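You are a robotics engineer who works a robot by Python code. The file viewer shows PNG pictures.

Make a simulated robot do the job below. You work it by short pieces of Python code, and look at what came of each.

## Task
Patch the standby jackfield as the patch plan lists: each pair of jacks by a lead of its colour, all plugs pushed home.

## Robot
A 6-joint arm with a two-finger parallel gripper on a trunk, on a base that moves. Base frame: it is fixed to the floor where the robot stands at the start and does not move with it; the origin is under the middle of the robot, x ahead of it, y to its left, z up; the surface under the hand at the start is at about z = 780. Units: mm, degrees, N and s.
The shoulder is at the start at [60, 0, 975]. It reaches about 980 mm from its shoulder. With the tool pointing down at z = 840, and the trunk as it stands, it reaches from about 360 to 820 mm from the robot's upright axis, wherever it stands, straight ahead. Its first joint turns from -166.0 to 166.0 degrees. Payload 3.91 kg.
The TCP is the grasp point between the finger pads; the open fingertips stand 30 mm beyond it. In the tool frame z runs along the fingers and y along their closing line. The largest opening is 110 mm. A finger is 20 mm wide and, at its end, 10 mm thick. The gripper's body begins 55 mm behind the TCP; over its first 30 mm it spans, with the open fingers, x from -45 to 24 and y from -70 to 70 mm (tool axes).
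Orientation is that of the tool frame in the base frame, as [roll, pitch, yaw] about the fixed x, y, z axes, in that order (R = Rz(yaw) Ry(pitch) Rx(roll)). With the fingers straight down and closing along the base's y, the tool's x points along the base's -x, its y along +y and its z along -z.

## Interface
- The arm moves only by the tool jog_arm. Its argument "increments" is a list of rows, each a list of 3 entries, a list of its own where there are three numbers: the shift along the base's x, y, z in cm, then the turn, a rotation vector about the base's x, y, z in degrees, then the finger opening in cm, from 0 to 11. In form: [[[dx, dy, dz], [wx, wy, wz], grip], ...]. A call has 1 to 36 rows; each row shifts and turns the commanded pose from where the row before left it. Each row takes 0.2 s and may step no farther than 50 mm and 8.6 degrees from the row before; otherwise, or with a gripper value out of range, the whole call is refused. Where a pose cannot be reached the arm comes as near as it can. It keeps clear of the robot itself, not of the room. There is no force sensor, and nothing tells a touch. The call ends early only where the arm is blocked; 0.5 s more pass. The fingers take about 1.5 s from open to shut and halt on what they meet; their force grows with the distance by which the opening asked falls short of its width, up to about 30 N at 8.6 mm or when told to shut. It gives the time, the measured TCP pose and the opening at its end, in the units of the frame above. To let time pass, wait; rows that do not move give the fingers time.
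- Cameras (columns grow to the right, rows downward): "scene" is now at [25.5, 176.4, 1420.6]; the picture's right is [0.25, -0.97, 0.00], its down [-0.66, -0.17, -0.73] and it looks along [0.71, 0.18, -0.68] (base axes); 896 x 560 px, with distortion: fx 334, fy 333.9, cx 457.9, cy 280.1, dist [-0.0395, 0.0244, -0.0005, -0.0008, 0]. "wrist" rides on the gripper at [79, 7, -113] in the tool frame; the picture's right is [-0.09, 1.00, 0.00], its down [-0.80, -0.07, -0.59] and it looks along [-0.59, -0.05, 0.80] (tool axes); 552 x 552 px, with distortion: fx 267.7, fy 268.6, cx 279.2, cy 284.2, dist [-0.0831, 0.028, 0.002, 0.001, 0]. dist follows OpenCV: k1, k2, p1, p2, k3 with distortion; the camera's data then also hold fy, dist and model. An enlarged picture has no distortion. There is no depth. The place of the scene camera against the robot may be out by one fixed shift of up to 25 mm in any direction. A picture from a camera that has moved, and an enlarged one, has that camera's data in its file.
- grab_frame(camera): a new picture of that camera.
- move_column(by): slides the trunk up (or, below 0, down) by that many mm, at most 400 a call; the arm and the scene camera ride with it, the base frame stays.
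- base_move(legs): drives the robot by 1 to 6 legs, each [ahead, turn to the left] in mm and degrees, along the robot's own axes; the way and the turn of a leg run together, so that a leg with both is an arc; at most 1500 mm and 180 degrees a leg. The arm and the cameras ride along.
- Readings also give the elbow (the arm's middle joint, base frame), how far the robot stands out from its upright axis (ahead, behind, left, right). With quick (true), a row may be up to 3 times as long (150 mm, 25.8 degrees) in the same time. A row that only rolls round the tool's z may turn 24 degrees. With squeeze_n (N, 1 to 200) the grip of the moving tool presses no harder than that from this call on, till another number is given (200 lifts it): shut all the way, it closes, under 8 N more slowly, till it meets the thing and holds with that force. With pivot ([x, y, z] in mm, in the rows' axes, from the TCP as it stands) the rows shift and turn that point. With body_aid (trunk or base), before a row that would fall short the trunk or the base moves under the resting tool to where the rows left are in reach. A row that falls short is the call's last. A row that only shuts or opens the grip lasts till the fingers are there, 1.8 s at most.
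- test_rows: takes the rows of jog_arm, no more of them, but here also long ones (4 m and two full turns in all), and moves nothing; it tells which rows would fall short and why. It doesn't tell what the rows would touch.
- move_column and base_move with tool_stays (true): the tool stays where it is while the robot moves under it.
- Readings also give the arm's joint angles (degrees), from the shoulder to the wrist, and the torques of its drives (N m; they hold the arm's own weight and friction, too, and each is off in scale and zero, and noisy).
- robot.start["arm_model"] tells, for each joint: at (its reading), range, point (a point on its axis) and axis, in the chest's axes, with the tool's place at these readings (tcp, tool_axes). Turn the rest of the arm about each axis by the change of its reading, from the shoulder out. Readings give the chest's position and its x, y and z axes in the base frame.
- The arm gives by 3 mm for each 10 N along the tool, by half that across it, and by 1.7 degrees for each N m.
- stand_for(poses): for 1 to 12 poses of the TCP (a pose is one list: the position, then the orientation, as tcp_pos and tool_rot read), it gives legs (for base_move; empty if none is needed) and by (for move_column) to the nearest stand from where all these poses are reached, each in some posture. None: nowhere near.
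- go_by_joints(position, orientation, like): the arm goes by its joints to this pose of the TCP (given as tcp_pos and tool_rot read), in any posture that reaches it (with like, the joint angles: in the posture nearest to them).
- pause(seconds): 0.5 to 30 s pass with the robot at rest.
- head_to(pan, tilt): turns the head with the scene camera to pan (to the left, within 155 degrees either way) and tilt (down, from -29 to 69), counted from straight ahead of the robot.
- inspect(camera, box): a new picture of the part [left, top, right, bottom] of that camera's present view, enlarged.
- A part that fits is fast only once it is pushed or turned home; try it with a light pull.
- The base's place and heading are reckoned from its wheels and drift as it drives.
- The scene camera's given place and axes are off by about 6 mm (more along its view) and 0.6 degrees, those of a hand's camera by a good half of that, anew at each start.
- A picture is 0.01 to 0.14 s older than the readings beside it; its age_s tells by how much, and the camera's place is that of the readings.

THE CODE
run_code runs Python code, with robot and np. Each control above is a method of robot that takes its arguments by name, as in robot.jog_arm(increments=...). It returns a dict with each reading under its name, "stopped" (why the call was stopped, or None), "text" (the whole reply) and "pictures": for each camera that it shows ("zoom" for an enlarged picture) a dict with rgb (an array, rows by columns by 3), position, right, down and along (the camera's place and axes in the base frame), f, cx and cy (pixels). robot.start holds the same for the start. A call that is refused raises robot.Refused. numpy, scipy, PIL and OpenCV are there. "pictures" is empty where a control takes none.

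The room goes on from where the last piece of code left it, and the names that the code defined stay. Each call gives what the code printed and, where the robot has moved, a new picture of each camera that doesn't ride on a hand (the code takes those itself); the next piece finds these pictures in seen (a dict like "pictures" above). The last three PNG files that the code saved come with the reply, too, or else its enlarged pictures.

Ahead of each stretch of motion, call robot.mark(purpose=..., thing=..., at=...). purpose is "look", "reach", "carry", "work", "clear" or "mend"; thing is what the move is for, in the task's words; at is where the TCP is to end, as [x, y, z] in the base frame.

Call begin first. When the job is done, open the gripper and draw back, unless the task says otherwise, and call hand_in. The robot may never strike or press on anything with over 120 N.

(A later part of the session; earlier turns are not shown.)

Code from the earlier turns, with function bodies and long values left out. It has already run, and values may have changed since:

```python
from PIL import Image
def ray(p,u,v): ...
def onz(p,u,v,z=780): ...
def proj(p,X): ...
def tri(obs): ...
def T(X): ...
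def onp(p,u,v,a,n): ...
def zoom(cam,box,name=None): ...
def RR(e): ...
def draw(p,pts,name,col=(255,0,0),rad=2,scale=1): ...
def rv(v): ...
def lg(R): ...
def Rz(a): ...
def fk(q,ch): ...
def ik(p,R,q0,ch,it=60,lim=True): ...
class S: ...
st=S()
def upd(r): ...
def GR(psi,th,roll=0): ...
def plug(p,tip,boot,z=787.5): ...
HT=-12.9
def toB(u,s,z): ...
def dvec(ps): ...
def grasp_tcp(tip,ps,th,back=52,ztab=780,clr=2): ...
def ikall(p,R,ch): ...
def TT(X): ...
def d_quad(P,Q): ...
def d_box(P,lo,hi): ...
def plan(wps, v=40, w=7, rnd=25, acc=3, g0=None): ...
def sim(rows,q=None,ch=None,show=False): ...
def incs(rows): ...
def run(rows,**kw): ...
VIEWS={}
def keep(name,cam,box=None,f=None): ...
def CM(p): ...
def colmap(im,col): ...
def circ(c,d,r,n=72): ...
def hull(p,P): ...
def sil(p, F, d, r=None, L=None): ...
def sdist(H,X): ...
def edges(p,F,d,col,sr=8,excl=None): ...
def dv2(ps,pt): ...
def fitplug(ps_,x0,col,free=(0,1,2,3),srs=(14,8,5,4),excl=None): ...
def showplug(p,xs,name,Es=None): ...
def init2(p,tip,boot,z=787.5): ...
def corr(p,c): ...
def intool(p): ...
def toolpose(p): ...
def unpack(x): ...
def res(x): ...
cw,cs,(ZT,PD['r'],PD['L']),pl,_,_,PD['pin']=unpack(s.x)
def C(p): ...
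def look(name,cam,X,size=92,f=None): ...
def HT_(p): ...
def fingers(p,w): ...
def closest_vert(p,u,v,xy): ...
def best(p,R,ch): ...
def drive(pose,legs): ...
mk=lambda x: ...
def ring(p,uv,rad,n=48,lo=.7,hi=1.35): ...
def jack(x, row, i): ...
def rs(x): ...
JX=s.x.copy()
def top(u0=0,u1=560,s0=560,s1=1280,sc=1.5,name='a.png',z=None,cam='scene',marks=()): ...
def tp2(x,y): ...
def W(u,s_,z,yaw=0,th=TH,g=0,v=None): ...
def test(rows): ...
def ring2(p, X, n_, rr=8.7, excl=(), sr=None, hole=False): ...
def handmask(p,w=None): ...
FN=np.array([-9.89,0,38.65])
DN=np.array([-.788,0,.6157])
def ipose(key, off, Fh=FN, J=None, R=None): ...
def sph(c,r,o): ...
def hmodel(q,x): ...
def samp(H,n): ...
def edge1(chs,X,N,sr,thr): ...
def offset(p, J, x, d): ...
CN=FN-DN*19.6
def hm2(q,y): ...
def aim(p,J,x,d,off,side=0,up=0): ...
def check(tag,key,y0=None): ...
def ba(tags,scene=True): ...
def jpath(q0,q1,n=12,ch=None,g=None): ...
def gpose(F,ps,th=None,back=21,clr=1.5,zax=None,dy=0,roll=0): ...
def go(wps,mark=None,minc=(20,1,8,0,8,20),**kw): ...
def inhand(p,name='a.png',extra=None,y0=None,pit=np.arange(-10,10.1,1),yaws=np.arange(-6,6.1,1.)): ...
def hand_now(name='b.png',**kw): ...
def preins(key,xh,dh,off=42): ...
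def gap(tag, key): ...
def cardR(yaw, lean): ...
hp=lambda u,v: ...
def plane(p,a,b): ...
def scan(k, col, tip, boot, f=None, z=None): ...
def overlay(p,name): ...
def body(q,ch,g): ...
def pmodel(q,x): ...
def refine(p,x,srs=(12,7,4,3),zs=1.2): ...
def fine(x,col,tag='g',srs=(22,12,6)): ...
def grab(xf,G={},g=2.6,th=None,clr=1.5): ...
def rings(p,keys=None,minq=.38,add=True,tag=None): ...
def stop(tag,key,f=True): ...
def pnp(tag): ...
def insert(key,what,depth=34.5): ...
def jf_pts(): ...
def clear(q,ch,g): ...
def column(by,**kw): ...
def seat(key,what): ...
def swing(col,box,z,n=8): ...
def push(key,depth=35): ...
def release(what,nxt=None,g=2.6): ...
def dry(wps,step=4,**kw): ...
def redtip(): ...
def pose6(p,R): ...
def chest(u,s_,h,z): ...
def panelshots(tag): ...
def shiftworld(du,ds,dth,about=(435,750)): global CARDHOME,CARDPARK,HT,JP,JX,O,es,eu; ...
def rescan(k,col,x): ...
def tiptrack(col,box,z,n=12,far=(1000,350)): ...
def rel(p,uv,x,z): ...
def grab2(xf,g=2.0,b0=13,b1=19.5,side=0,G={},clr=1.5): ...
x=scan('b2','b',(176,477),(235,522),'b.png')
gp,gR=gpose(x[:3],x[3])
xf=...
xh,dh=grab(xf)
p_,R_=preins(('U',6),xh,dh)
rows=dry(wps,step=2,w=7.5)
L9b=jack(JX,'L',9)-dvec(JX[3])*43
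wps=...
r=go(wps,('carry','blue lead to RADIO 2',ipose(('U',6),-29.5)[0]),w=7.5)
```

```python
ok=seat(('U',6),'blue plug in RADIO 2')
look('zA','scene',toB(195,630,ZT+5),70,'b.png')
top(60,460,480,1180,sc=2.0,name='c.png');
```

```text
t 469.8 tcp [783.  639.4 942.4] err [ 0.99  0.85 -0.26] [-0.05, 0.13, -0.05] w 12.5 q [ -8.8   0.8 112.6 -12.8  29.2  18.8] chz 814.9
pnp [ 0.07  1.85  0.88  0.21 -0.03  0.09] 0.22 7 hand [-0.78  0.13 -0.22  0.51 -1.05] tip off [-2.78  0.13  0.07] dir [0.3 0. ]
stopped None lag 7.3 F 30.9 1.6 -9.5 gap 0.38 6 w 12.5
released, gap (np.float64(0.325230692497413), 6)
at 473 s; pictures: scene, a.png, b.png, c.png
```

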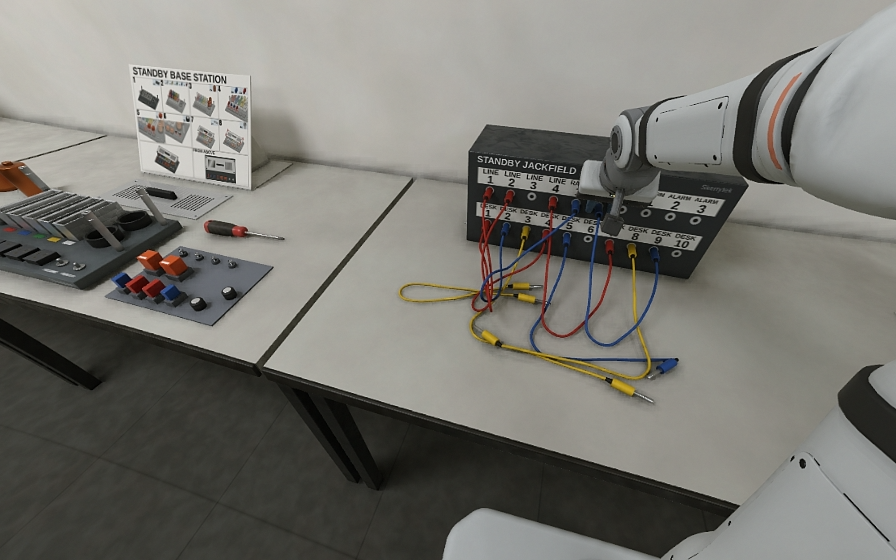

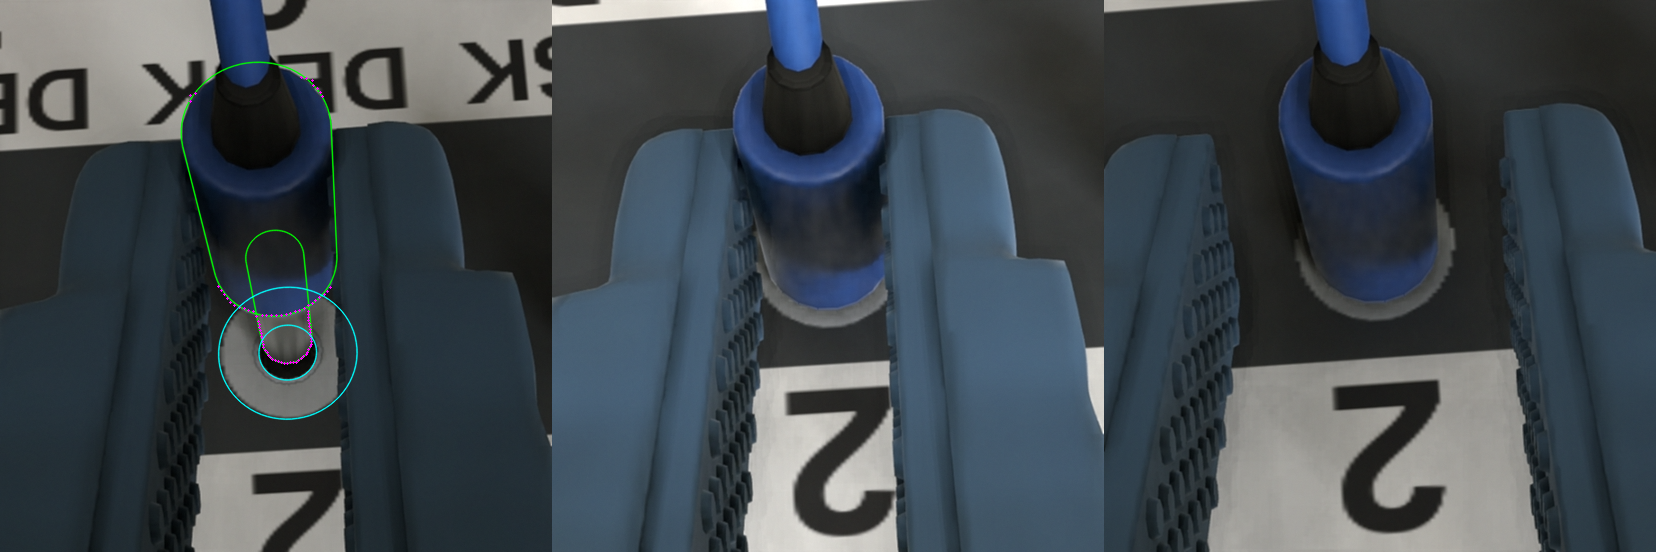

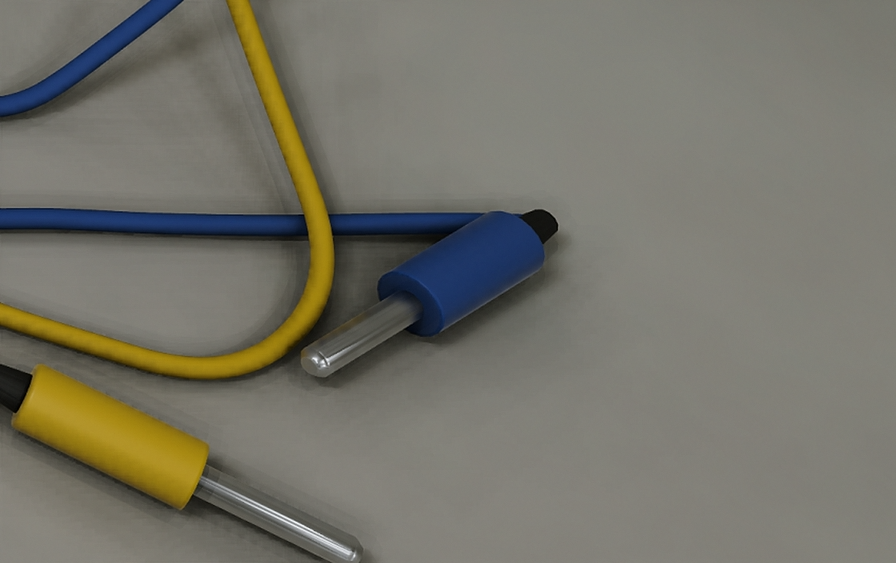

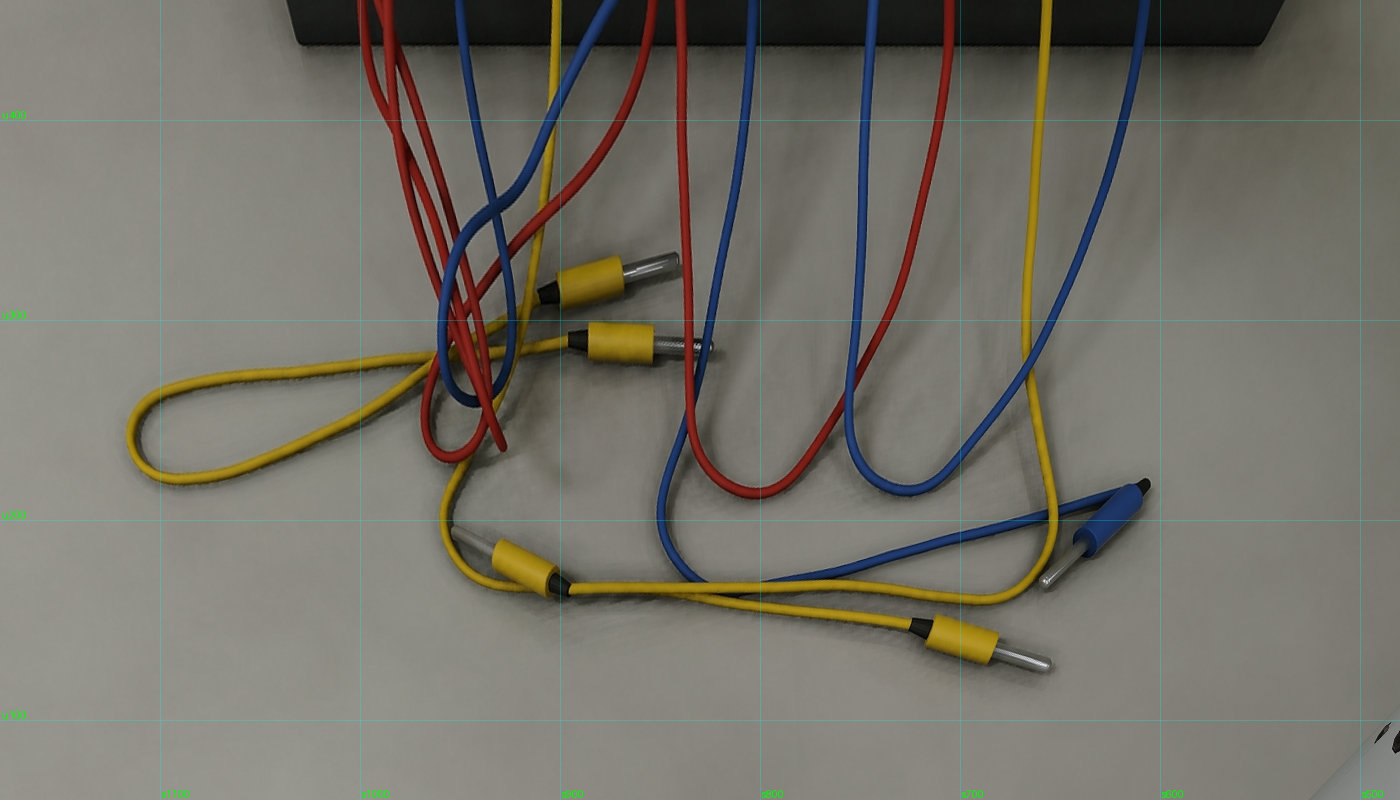

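```python
x=scan('bA','b',(167,659),(217,607),'b.png')
gp,gR=gpose(x[:3],x[3],back=3);n=dvec(JX[3]);print(best(gp,gR,st.ch))
wps=[(st.cp+[0,0,24]-n*10,st.cR,2.6,18),W(335,750,1005,8,32,2.6),W(280,695,990,52,24,2.6),W(220,645,925,106,30,2.0),(gp+[0,0,52],gR,2.0,30),(gp+[0,0,30],gR,2.0,16)]
rows=dry(wps,step=2,w=7.8,v=44);test(rows)
```

```text
bA [186.1 639.  788.5] 133.3 m 0.89 92
[  21.94   16.59  114.12   16.22   84.4  -159.89]
rows 25 ikerr 0.0 maxdq 12.6 min|j6| 29.8 clear [319.  12.  45.  33.  83. 282.] at [21  0  0 24 24  0] endq [  22.   14.  112.   16.   89. -159.]
0 [396. 768. 953.] [ -8.   4. 107. -10.  31.  16.] 0.0
2 [368. 761. 982.] [ -7.  -1. 107.  -4.  38.   7.] 0.0
4 [ 327.  741. 1002.] [ -2.  -5. 107.   7.  48. -15.] 0.0
6 [308. 723. 998.] [  4.  -5. 107.  17.  55. -39.] 0.0
8 [289. 705. 993.] [  9.  -5. 106.  22.  63. -59.] 0.0
10 [272. 688. 981.] [ 14.  -3. 107.  25.  70. -78.] 0.0
12 [255. 675. 963.] [ 18.  -1. 108.  27.  76. -97.] 0.0
14 [239. 661. 945.] [  20.    1.  108.   27.   81. -114.] 0.0
16 [223. 648. 927.] [  22.    4.  109.   24.   86. -129.] 0.0
18 [213. 641. 908.] [  23.    6.  109.   22.   88. -140.] 0.0
20 [204. 635. 887.] [  22.   10.  110.   20.   90. -149.] 0.0
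22 [197. 630. 862.] [  22.   13.  111.   17.   90. -156.] 0.0
24 [195. 629. 843.] [  22.   14.  112.   16.   89. -159.] 0.0
every row is in reach ...
at 473 s; pictures: scene, b.png
```

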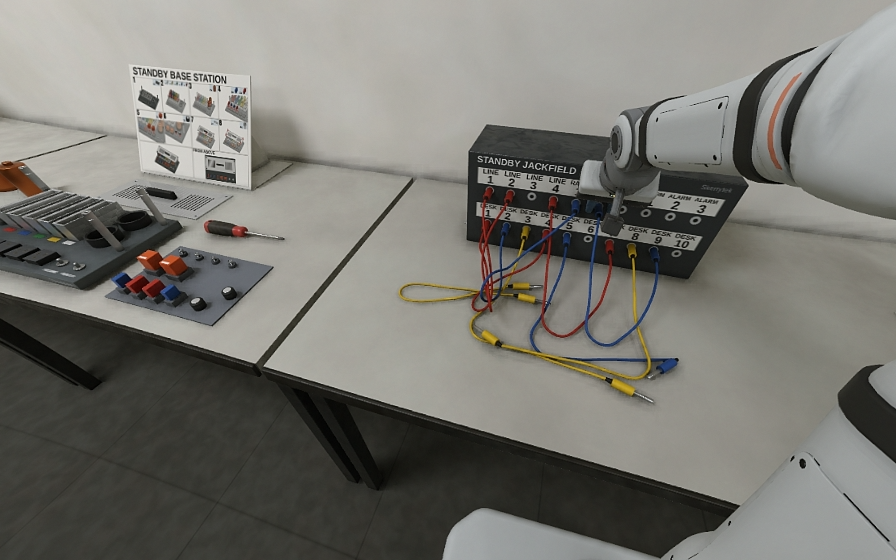

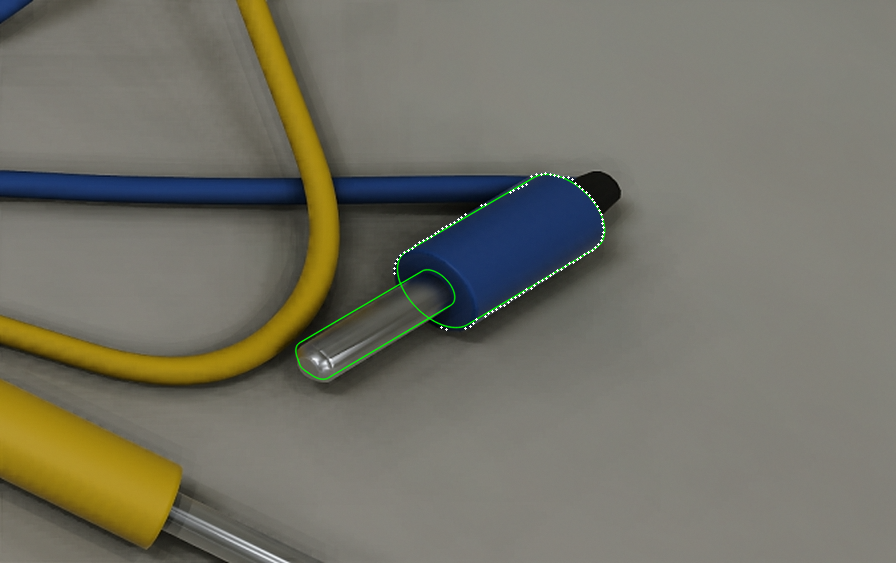

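```python
r=go(wps,('reach','free plug of the blue lead in DESK 5',gp),w=7.8,v=44)
if r:
    xf=fine(x,'b');look('gA','wrist',xf[:3],150,'b.png')
```

```text
rows 25 ikerr 0.0 maxdq 12.6 min|j6| 29.8 clear [319.  12.  45.  33.  83. 282.] at [21  0  0 24 24  0] endq [  22.   14.  112.   16.   89. -159.]
every row is in reach ... 
t 478.1 tcp [579.6 543.4 843.4] err [-0.04  0.07  0.33] [-0.13, 0.02, -0.1] w 20.3 q [  21.9   14.4  112.    16.1   88.4 -158.5] chz 814.6
plug [184.07 638.84 789.82] 133.9 pitch -1.0 shift [-1.99  0.3   1.32  0.61 -0.95] track [-1.1   0.59 -0.06]
at 478 s; pictures: scene, a.png, b.png
```

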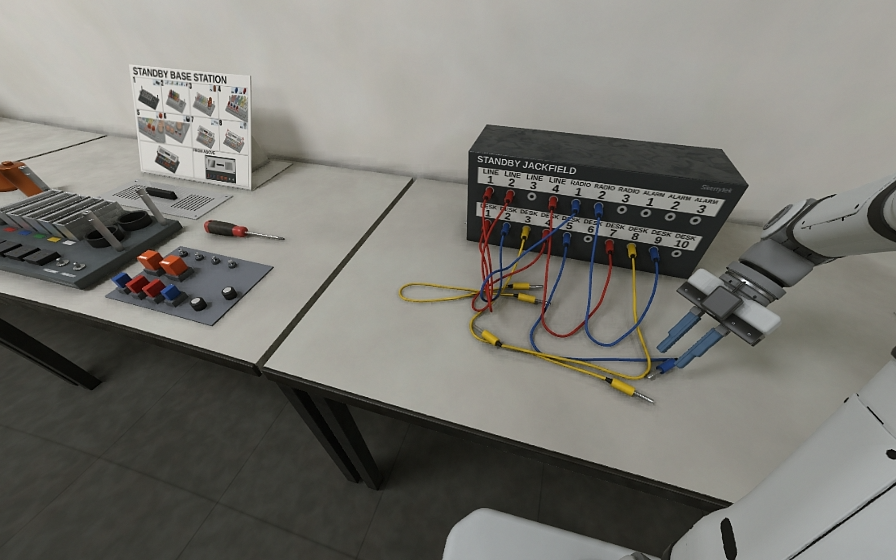

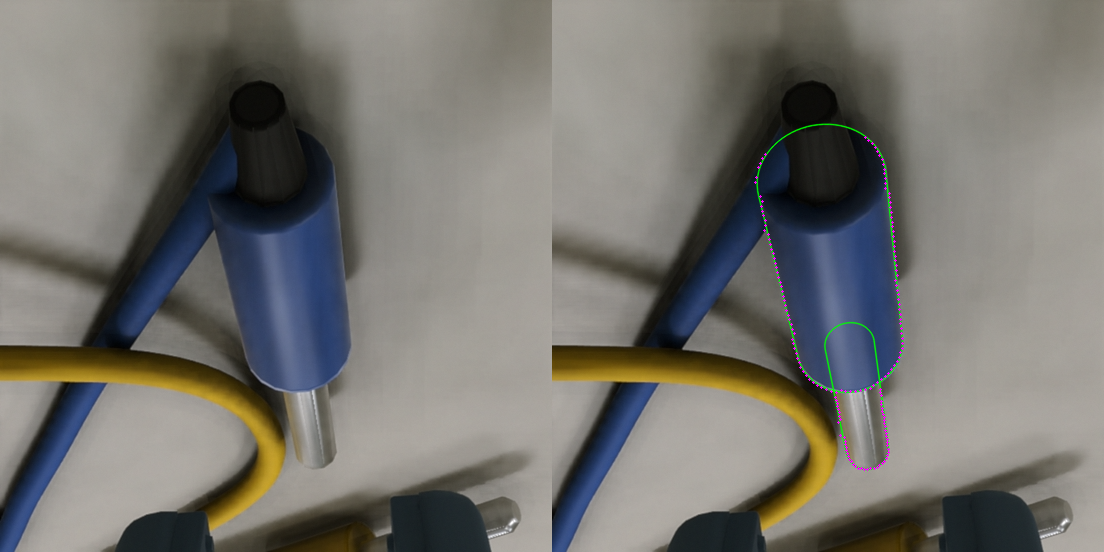

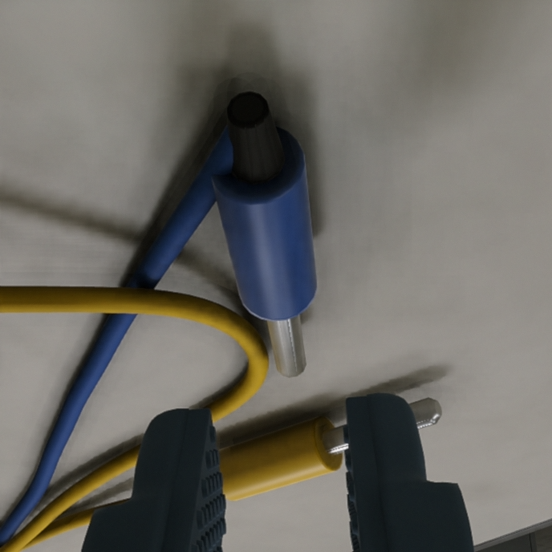

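```python
for uv in((215,190),(170,270),(120,335),(70,420)): print('A',[rel(VIEWS['g'],uv,xf,z) for z in(785.5,787.5,789)])
for uv in((60,362),(120,365),(180,378),(230,400),(268,445),(245,500)): print('L8',[rel(VIEWS['g'],uv,xf,z) for z in(785.5,788,791)])
```

```text
A [array([24.3, -6.5]), array([26.7, -6.2]), array([28.5, -6. ])]
A [array([ 11.4, -14. ]), array([ 14. , -13.6]), array([ 16. , -13.2])]
A [array([ -0.7, -22.9]), array([  2.2, -22.3]), array([  4.4, -21.8])]
A [array([-20.1, -34.7]), array([-16.8, -33.8]), array([-14.3, -33.2])]
L8 [array([ -5.5, -32.1]), array([ -1.7, -31.1]), array([  2.8, -29.8])]
L8 [array([ -7.5, -24.5]), array([ -3.7, -23.6]), array([  0.9, -22.6])]
L8 [array([-12. , -17.1]), array([ -8. , -16.5]), array([ -3.3, -15.7])]
L8 [array([-18.8, -11.2]), array([-14.6, -10.7]), array([ -9.7, -10.1])]
L8 [array([-32.4,  -7.4]), array([-28. ,  -6.9]), array([-22.6,  -6.4])]
L8 [array([-49.8, -13.2]), array([-44.9, -12.7]), array([-39., -12.])]
at 478 s; pictures: none, as the robot has not moved
```

```python
gp,gR=gpose(xf[:3],xf[3],zax=xf[2]-.3,back=3.5,clr=2.0);sd=dvec(xf[3]+90)*1.2
rows=plan([(gp-st.err+sd,gR,1.8)],v=12);rows+=[(rows[-1][0]-sd*.7,rows[-1][1],0.0)]
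r=run(rows)
look('h','wrist',st.p+st.R@(FN-DN*10),130,'a.png')
c0=st.cp.copy();mv=dvec(HT+205)*72
wps=[(c0+mv*.15+[0,0,5],st.cR,0,14),(c0+mv*.9+[0,0,5],st.cR,0,20),(c0+mv+[0,0,.3],st.cR,0,12)]
rows=dry(wps,step=2,rnd=6)
```

```text
t 479.8 tcp [579.2 543.1 814.9] err [0.38 0.59 0.24] [-0.09, -0.05, -0.17] w 12.7 q [  21.9   16.6  113.9   15.9   84.6 -160. ] chz 814.6
rows 5 ikerr 0.0 maxdq 2.3 min|j6| 83.7 clear [297. 220. 108.   5.  55. 378.] at [4 0 0 4 4 0] endq [  29.   11.  122.   12.   84. -166.]
0 [186. 624. 818.] [  23.   15.  115.   15.   85. -161.] 0.0
2 [152. 608. 820.] [  26.   12.  119.   13.   85. -164.] 0.0
4 [130. 598. 815.] [  29.   11.  122.   12.   84. -166.] 0.0
at 480 s; pictures: scene, a.png
```

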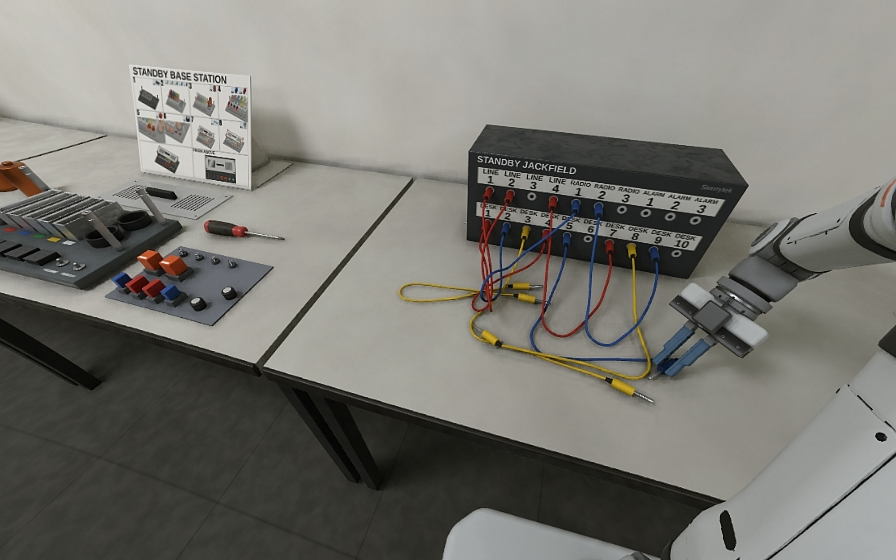

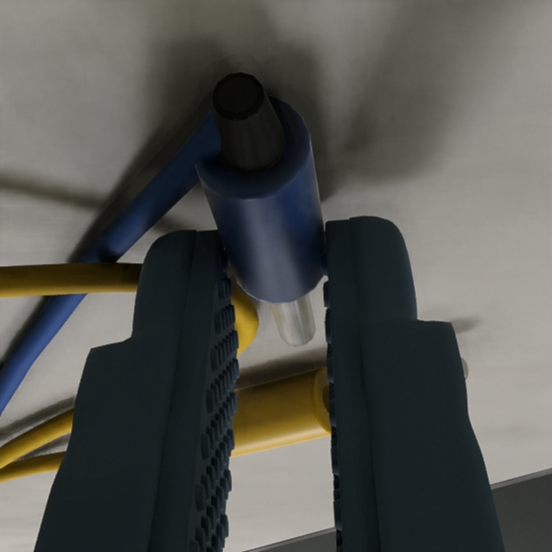

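```python
mv=dvec(HT+208)*74
wps=[(c0+mv*.15+[0,0,5],st.cR,0,14),(c0+mv*.9+[0,0,5],st.cR,0,20),(c0+mv+[0,0,.3],st.cR,0,12)]
r=go(wps,('work','turn the blue plug clear of its own cable',c0+mv),rnd=6)
look('h','wrist',st.p+st.R@(FN-DN*10),130,'a.png');look('zA','scene',toB(150,640,ZT+5),120,'b.png');
```

```text
rows 6 ikerr 0.0 maxdq 1.9 min|j6| 83.8 clear [292. 218. 106.   5.  55. 376.] at [5 0 0 5 5 0] endq [  30.   11.  122.   11.   84. -166.]
t 481.5 tcp [508.8 524.4 815.5] err [1.59 0.55 0.54] [-0.04, 0.07, -0.21] w 12.7 q [  29.5   11.1  121.8   11.5   83.7 -166.1] chz 814.6
at 482 s; pictures: scene, a.png, b.png
```

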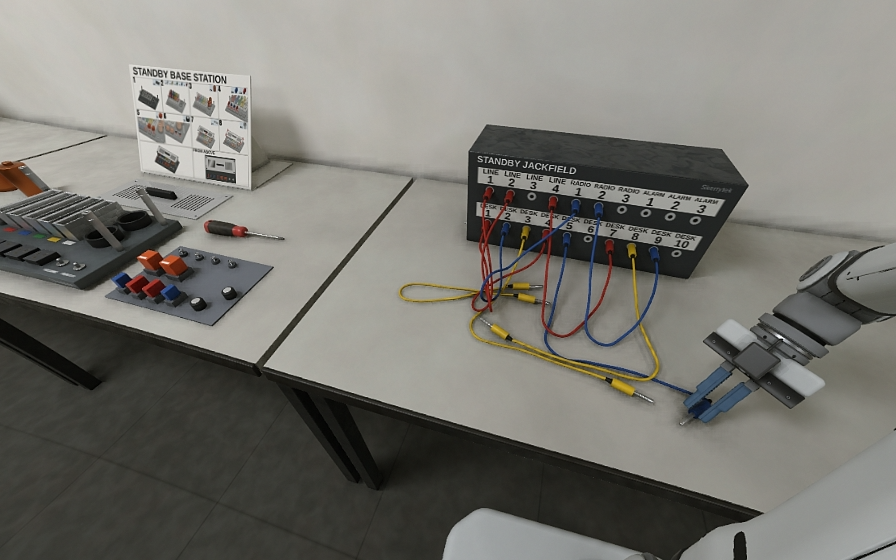

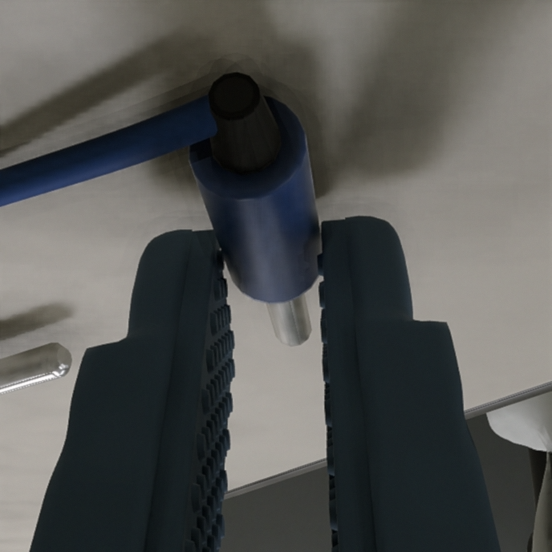

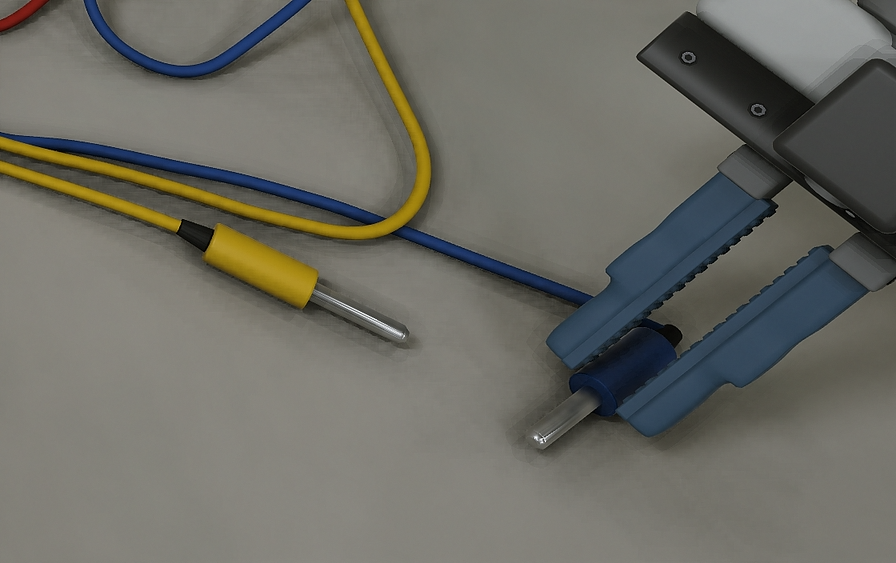

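```python
d=dvec(xf[3]);c1=st.cp-d*16.5+[0,0,-1.0]
robot.mark(purpose='reach',thing='free plug of the blue lead in DESK 5',at=c1.tolist())
rows=[(st.cp,st.cR,1.8)]+[(p,R,1.8) for p,R,g in plan([(c1,st.cR,1.8)],v=7)]
r=run(rows)
p=look('h','wrist',st.p+st.R@(FN+DN*10),92);PRI0=-1.8;xh,dh,y=inhand(p,'b.png',pit=np.arange(-3,3.1,1));print(y)
Image.fromarray(np.hstack([p['rgb'],np.array(Image.open('b.png'))])).save('b.png')
```

```text
t 483.7 tcp [515.9 510.3 814.9] err [0.32 0.67 0.94] [-0.09, -0.05, -0.37] w 17.7 q [  30.2   13.   119.2   11.    84.4 -166.5] chz 814.6
[-1.53 -0.19 -0.87  0.7   2.06]
at 484 s; pictures: scene, b.png
```

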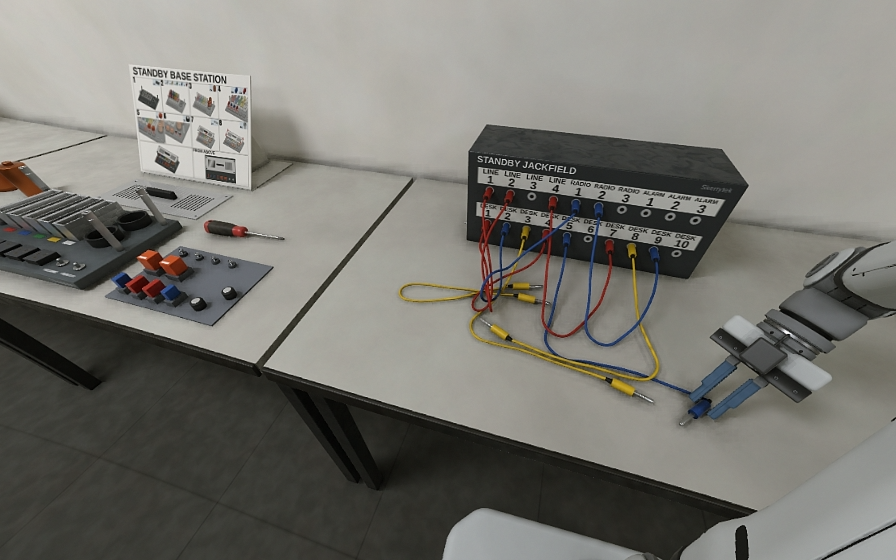

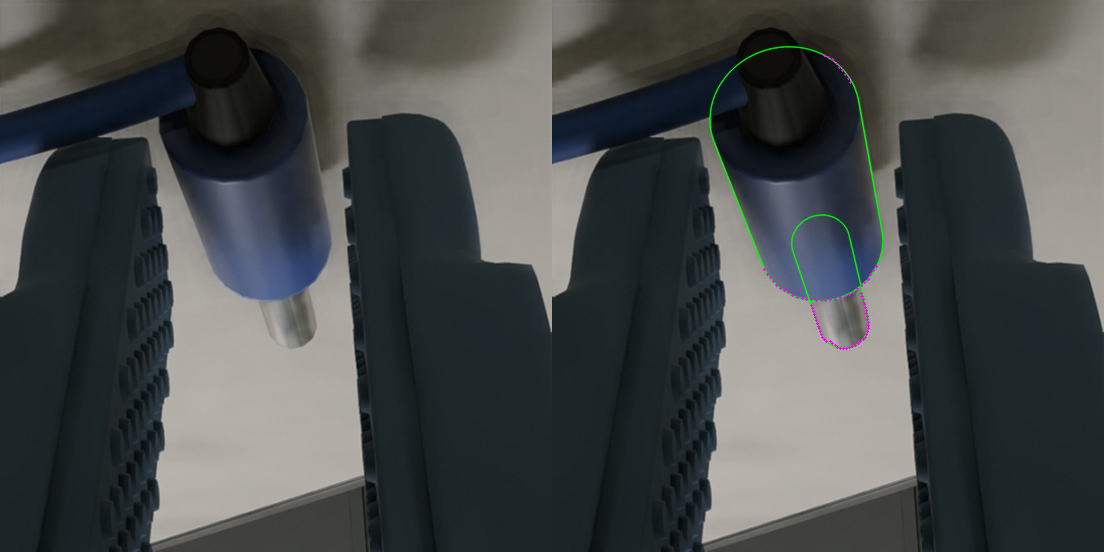

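```python
piv=st.cp+st.cR@CN;Rz2=rv(np.array([0,0,np.radians(2.0)]));c2=piv+Rz2@(st.cp-piv)+[0,0,-.3];R2=Rz2@st.cR
r=run([(c2,R2,1.8),(c2,R2,0)])
xh,dh=hand_now(pit=np.arange(-3,3.1,1));yA=st.y.copy()
p_,R_=preins(('U',7),xh,dh)
wps=[(st.cp+[0,0,30],st.cR,0,20),W(150,630,905,108,32,v=32),W(200,700,965,56,24,v=32),W(275,735,985,12,30,v=32),(p_+[0,0,16]-dvec(HT)*14,R_,0,24),(p_,R_,0,20)]
rows=dry(wps,step=2,w=7.5);test(rows)
top(60,460,480,1180,sc=2.0,name='c.png');
```

```text
t 484.6 tcp [516.3 510.6 814.7] err [0.37 0.75 1.04] [-0.04, 0.07, -0.31] w 12.7 q [  29.6   13.2  119.    10.2   84.6 -167.5] chz 814.6
hand [-1.51  0.2  -0.76  0.7   0.44]
rows 29 ikerr 0.0 maxdq 9.6 min|j6| 28.4 clear [281.  76. 102.  13.  63. 346.] at [ 1 28 28  0  0 28] endq [ -4.  -6. 119.  -8.  28.  12.]
0 [141. 583. 823.] [  30.   12.  119.   10.   86. -167.] 0.0
2 [143. 591. 853.] [  30.    9.  118.   13.   89. -163.] 0.0
4 [146. 610. 879.] [  30.    4.  118.   18.   88. -152.] 0.0
6 [151. 629. 903.] [  29.   -1.  119.   22.   87. -141.] 0.0
8 [161. 645. 918.] [  27.   -5.  120.   25.   83. -129.] 0.0
10 [172. 661. 931.] [  24.   -8.  120.   27.   79. -115.] 0.0
12 [183. 676. 944.] [  21.  -11.  120.   28.   75. -101.] 0.0
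14 [194. 691. 958.] [ 17. -13. 120.  26.  70. -85.] 0.0
16 [209. 704. 967.] [ 12. -14. 119.  24.  64. -69.] 0.0
18 [229. 713. 973.] [  9. -14. 119.  21.  58. -55.] 0.0
20 [248. 723. 978.] [  4. -14. 118.  17.  52. -38.] 0.0
22 [268. 731. 982.] [  0. -13. 117.   9.  47. -19.] 0.0
24 [290. 732. 976.] [ -2. -11. 117.   3.  41.  -5.] 0.0
26 [315. 728. 960.] [ -3.  -8. 119.  -5.  33.   7.] 0.0
28 [333. 726. 944.] [ -4.  -6. 119.  -8.  28.  12.] 0.0
every row is in reach ...
at 485 s; pictures: scene, b.png, c.png
```

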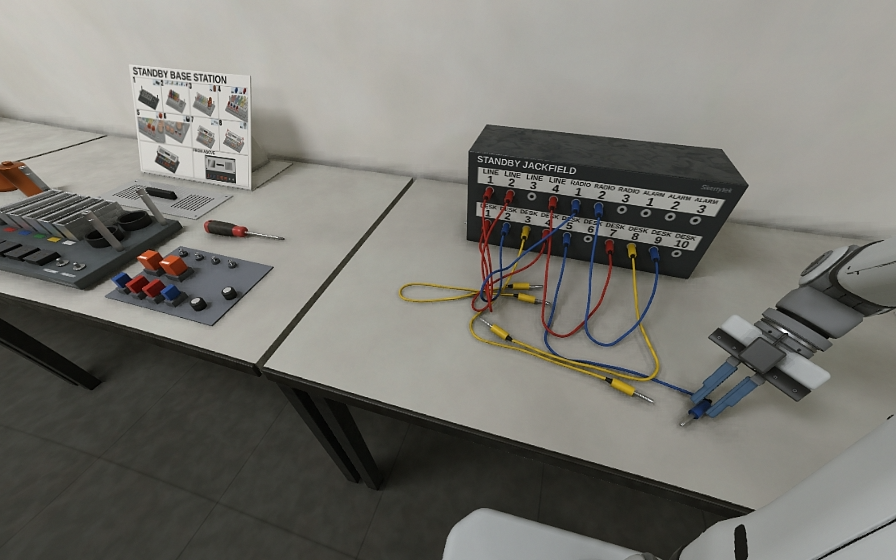

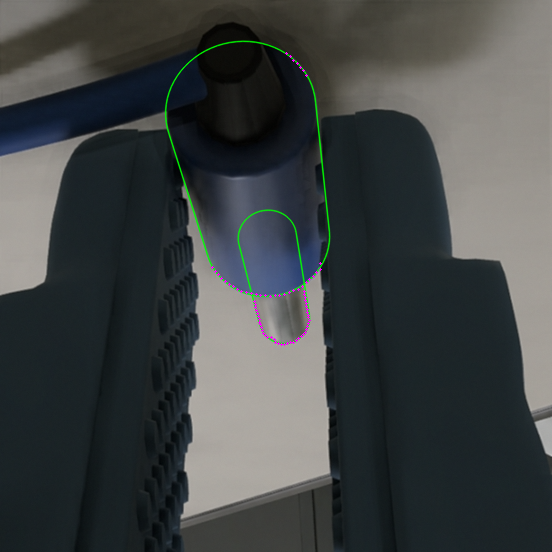

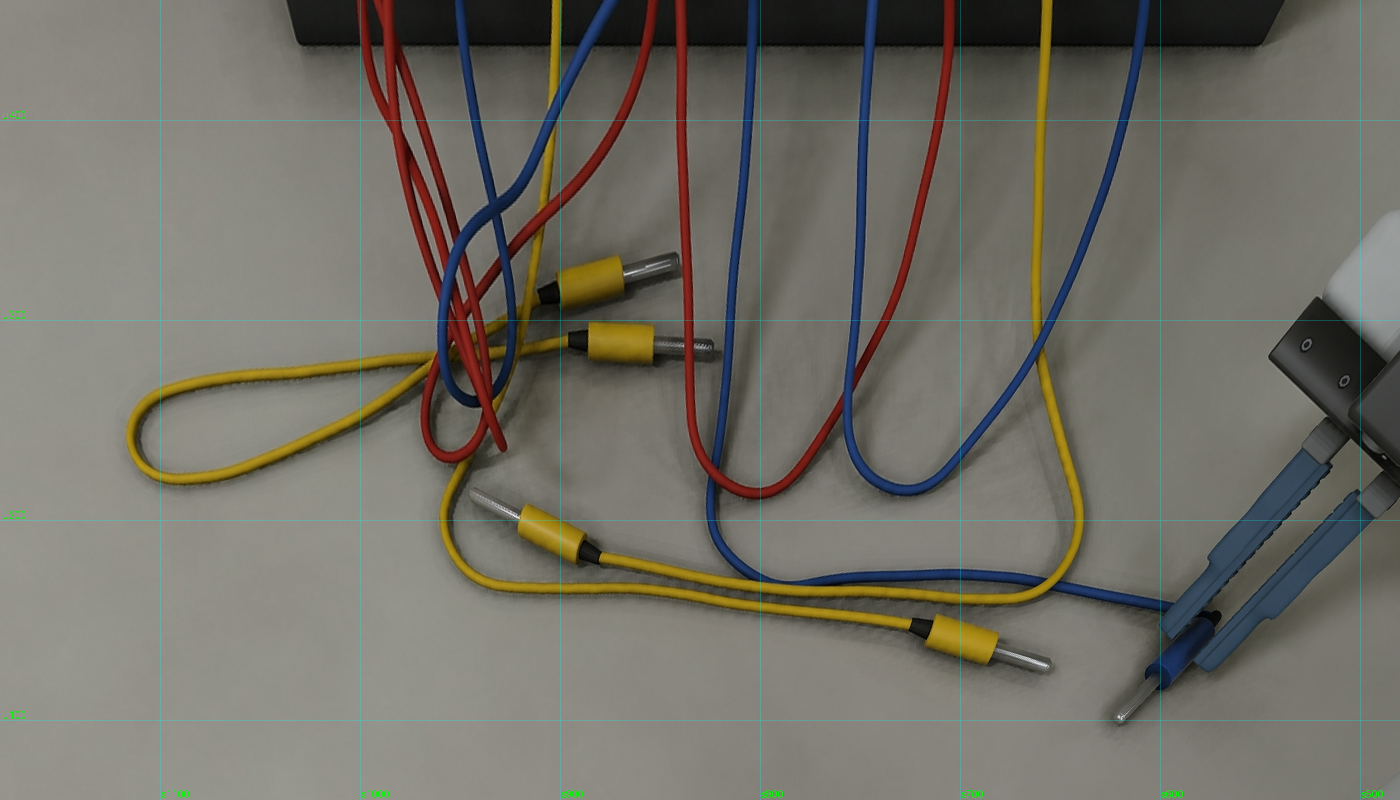

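```python
r=go(wps,('carry','blue lead to RADIO 3',ipose(('U',7),-29.5)[0]),w=7.5)
if r: check('U7a',('U',7),y0=yA);keep('w0','wrist',f='b.png');top(60,460,480,1180,sc=2.0,name='c.png');
```

```text
rows 29 ikerr 0.0 maxdq 9.6 min|j6| 28.4 clear [281.  76. 102.  13.  63. 346.] at [ 1 28 28  0  0 28] endq [ -4.  -6. 119.  -8.  28.  12.]
every row is in reach ... 
t 490.9 tcp [736.3 606.5 944.6] err [0.59 0.47 0.12] [0.3, -0.08, -0.0] w 12.8 q [ -3.5  -5.5 118.8  -7.6  28.4  11.8] chz 814.6
pnp [-0.08  1.   -0.67  0.07 -0.05 -0.  ] 0.22 12 hand [-1.97  0.27 -0.67  0.69  0.94] tip off [-41.6   -0.12   1.89] dir [ 0.52 -0.06]
at 491 s; pictures: scene, a.png, b.png, c.png
```

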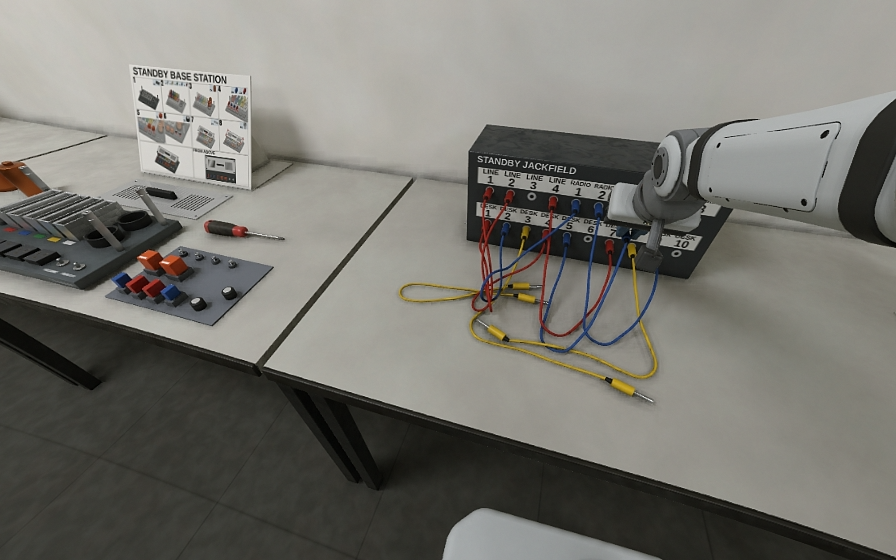

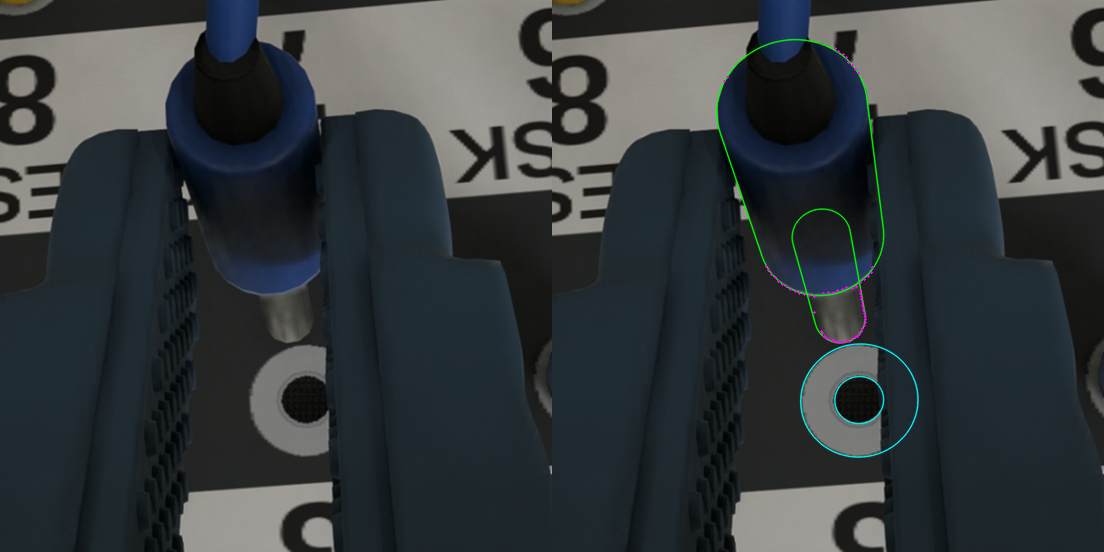

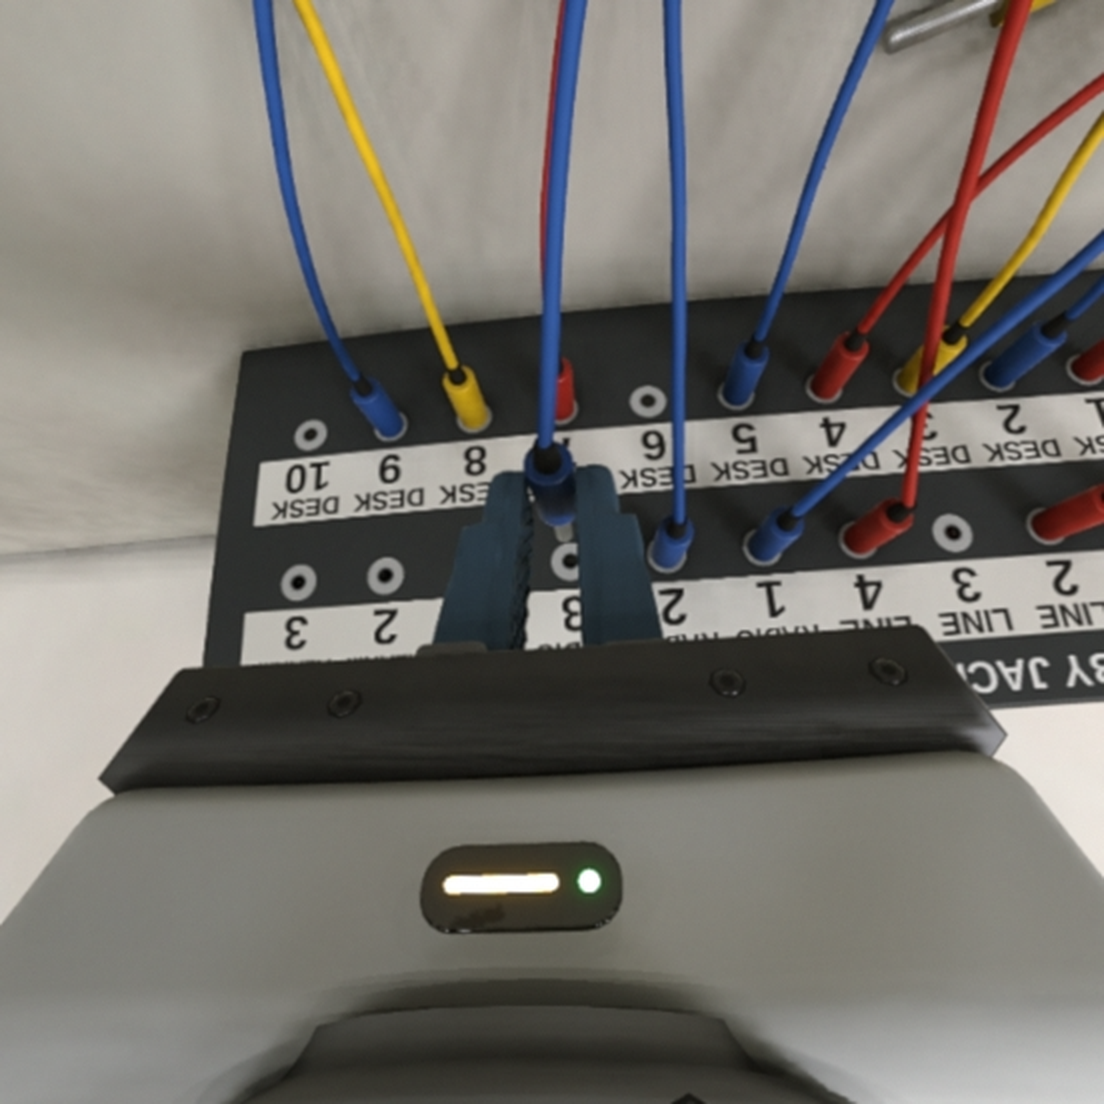

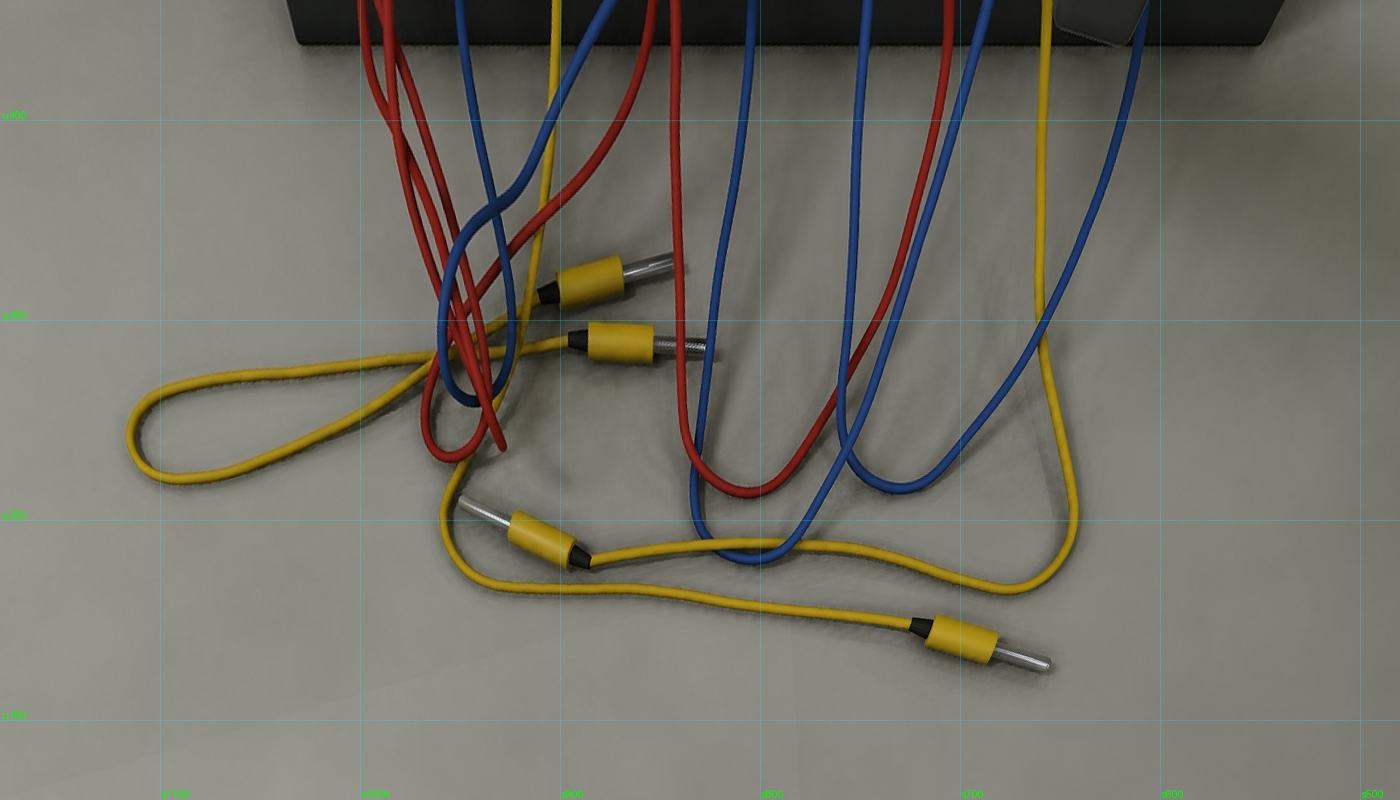

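```python
ok=seat(('U',7),'blue plug in RADIO 3');PRI0=-.8
look('zY','scene',toB(290,900,ZT+30),110,'b.png')
top(60,460,480,1180,sc=2.0,name='c.png');
```

```text
t 492.6 tcp [773.5 597.8 943. ] err [0.63 0.07 0.47] [-0.16, 0.0, -0.06] w 12.8 q [ -3.5   0.  113.6  -9.2  28.3  13.2] chz 814.6
pnp [-1.79  0.37  0.33  0.17 -0.02  0.03] 0.37 6 hand [-1.73  0.19 -0.93  0.53  1.14] tip off [-3.47  0.77 -0.91] dir [0.24 0.13]
stopped None lag 7.7 F 35.2 -0.2 -12.1 gap 0.44 6 w 12.8
released, gap (np.float64(0.4114066389816195), 5)
at 495 s; pictures: scene, a.png, b.png, c.png
```

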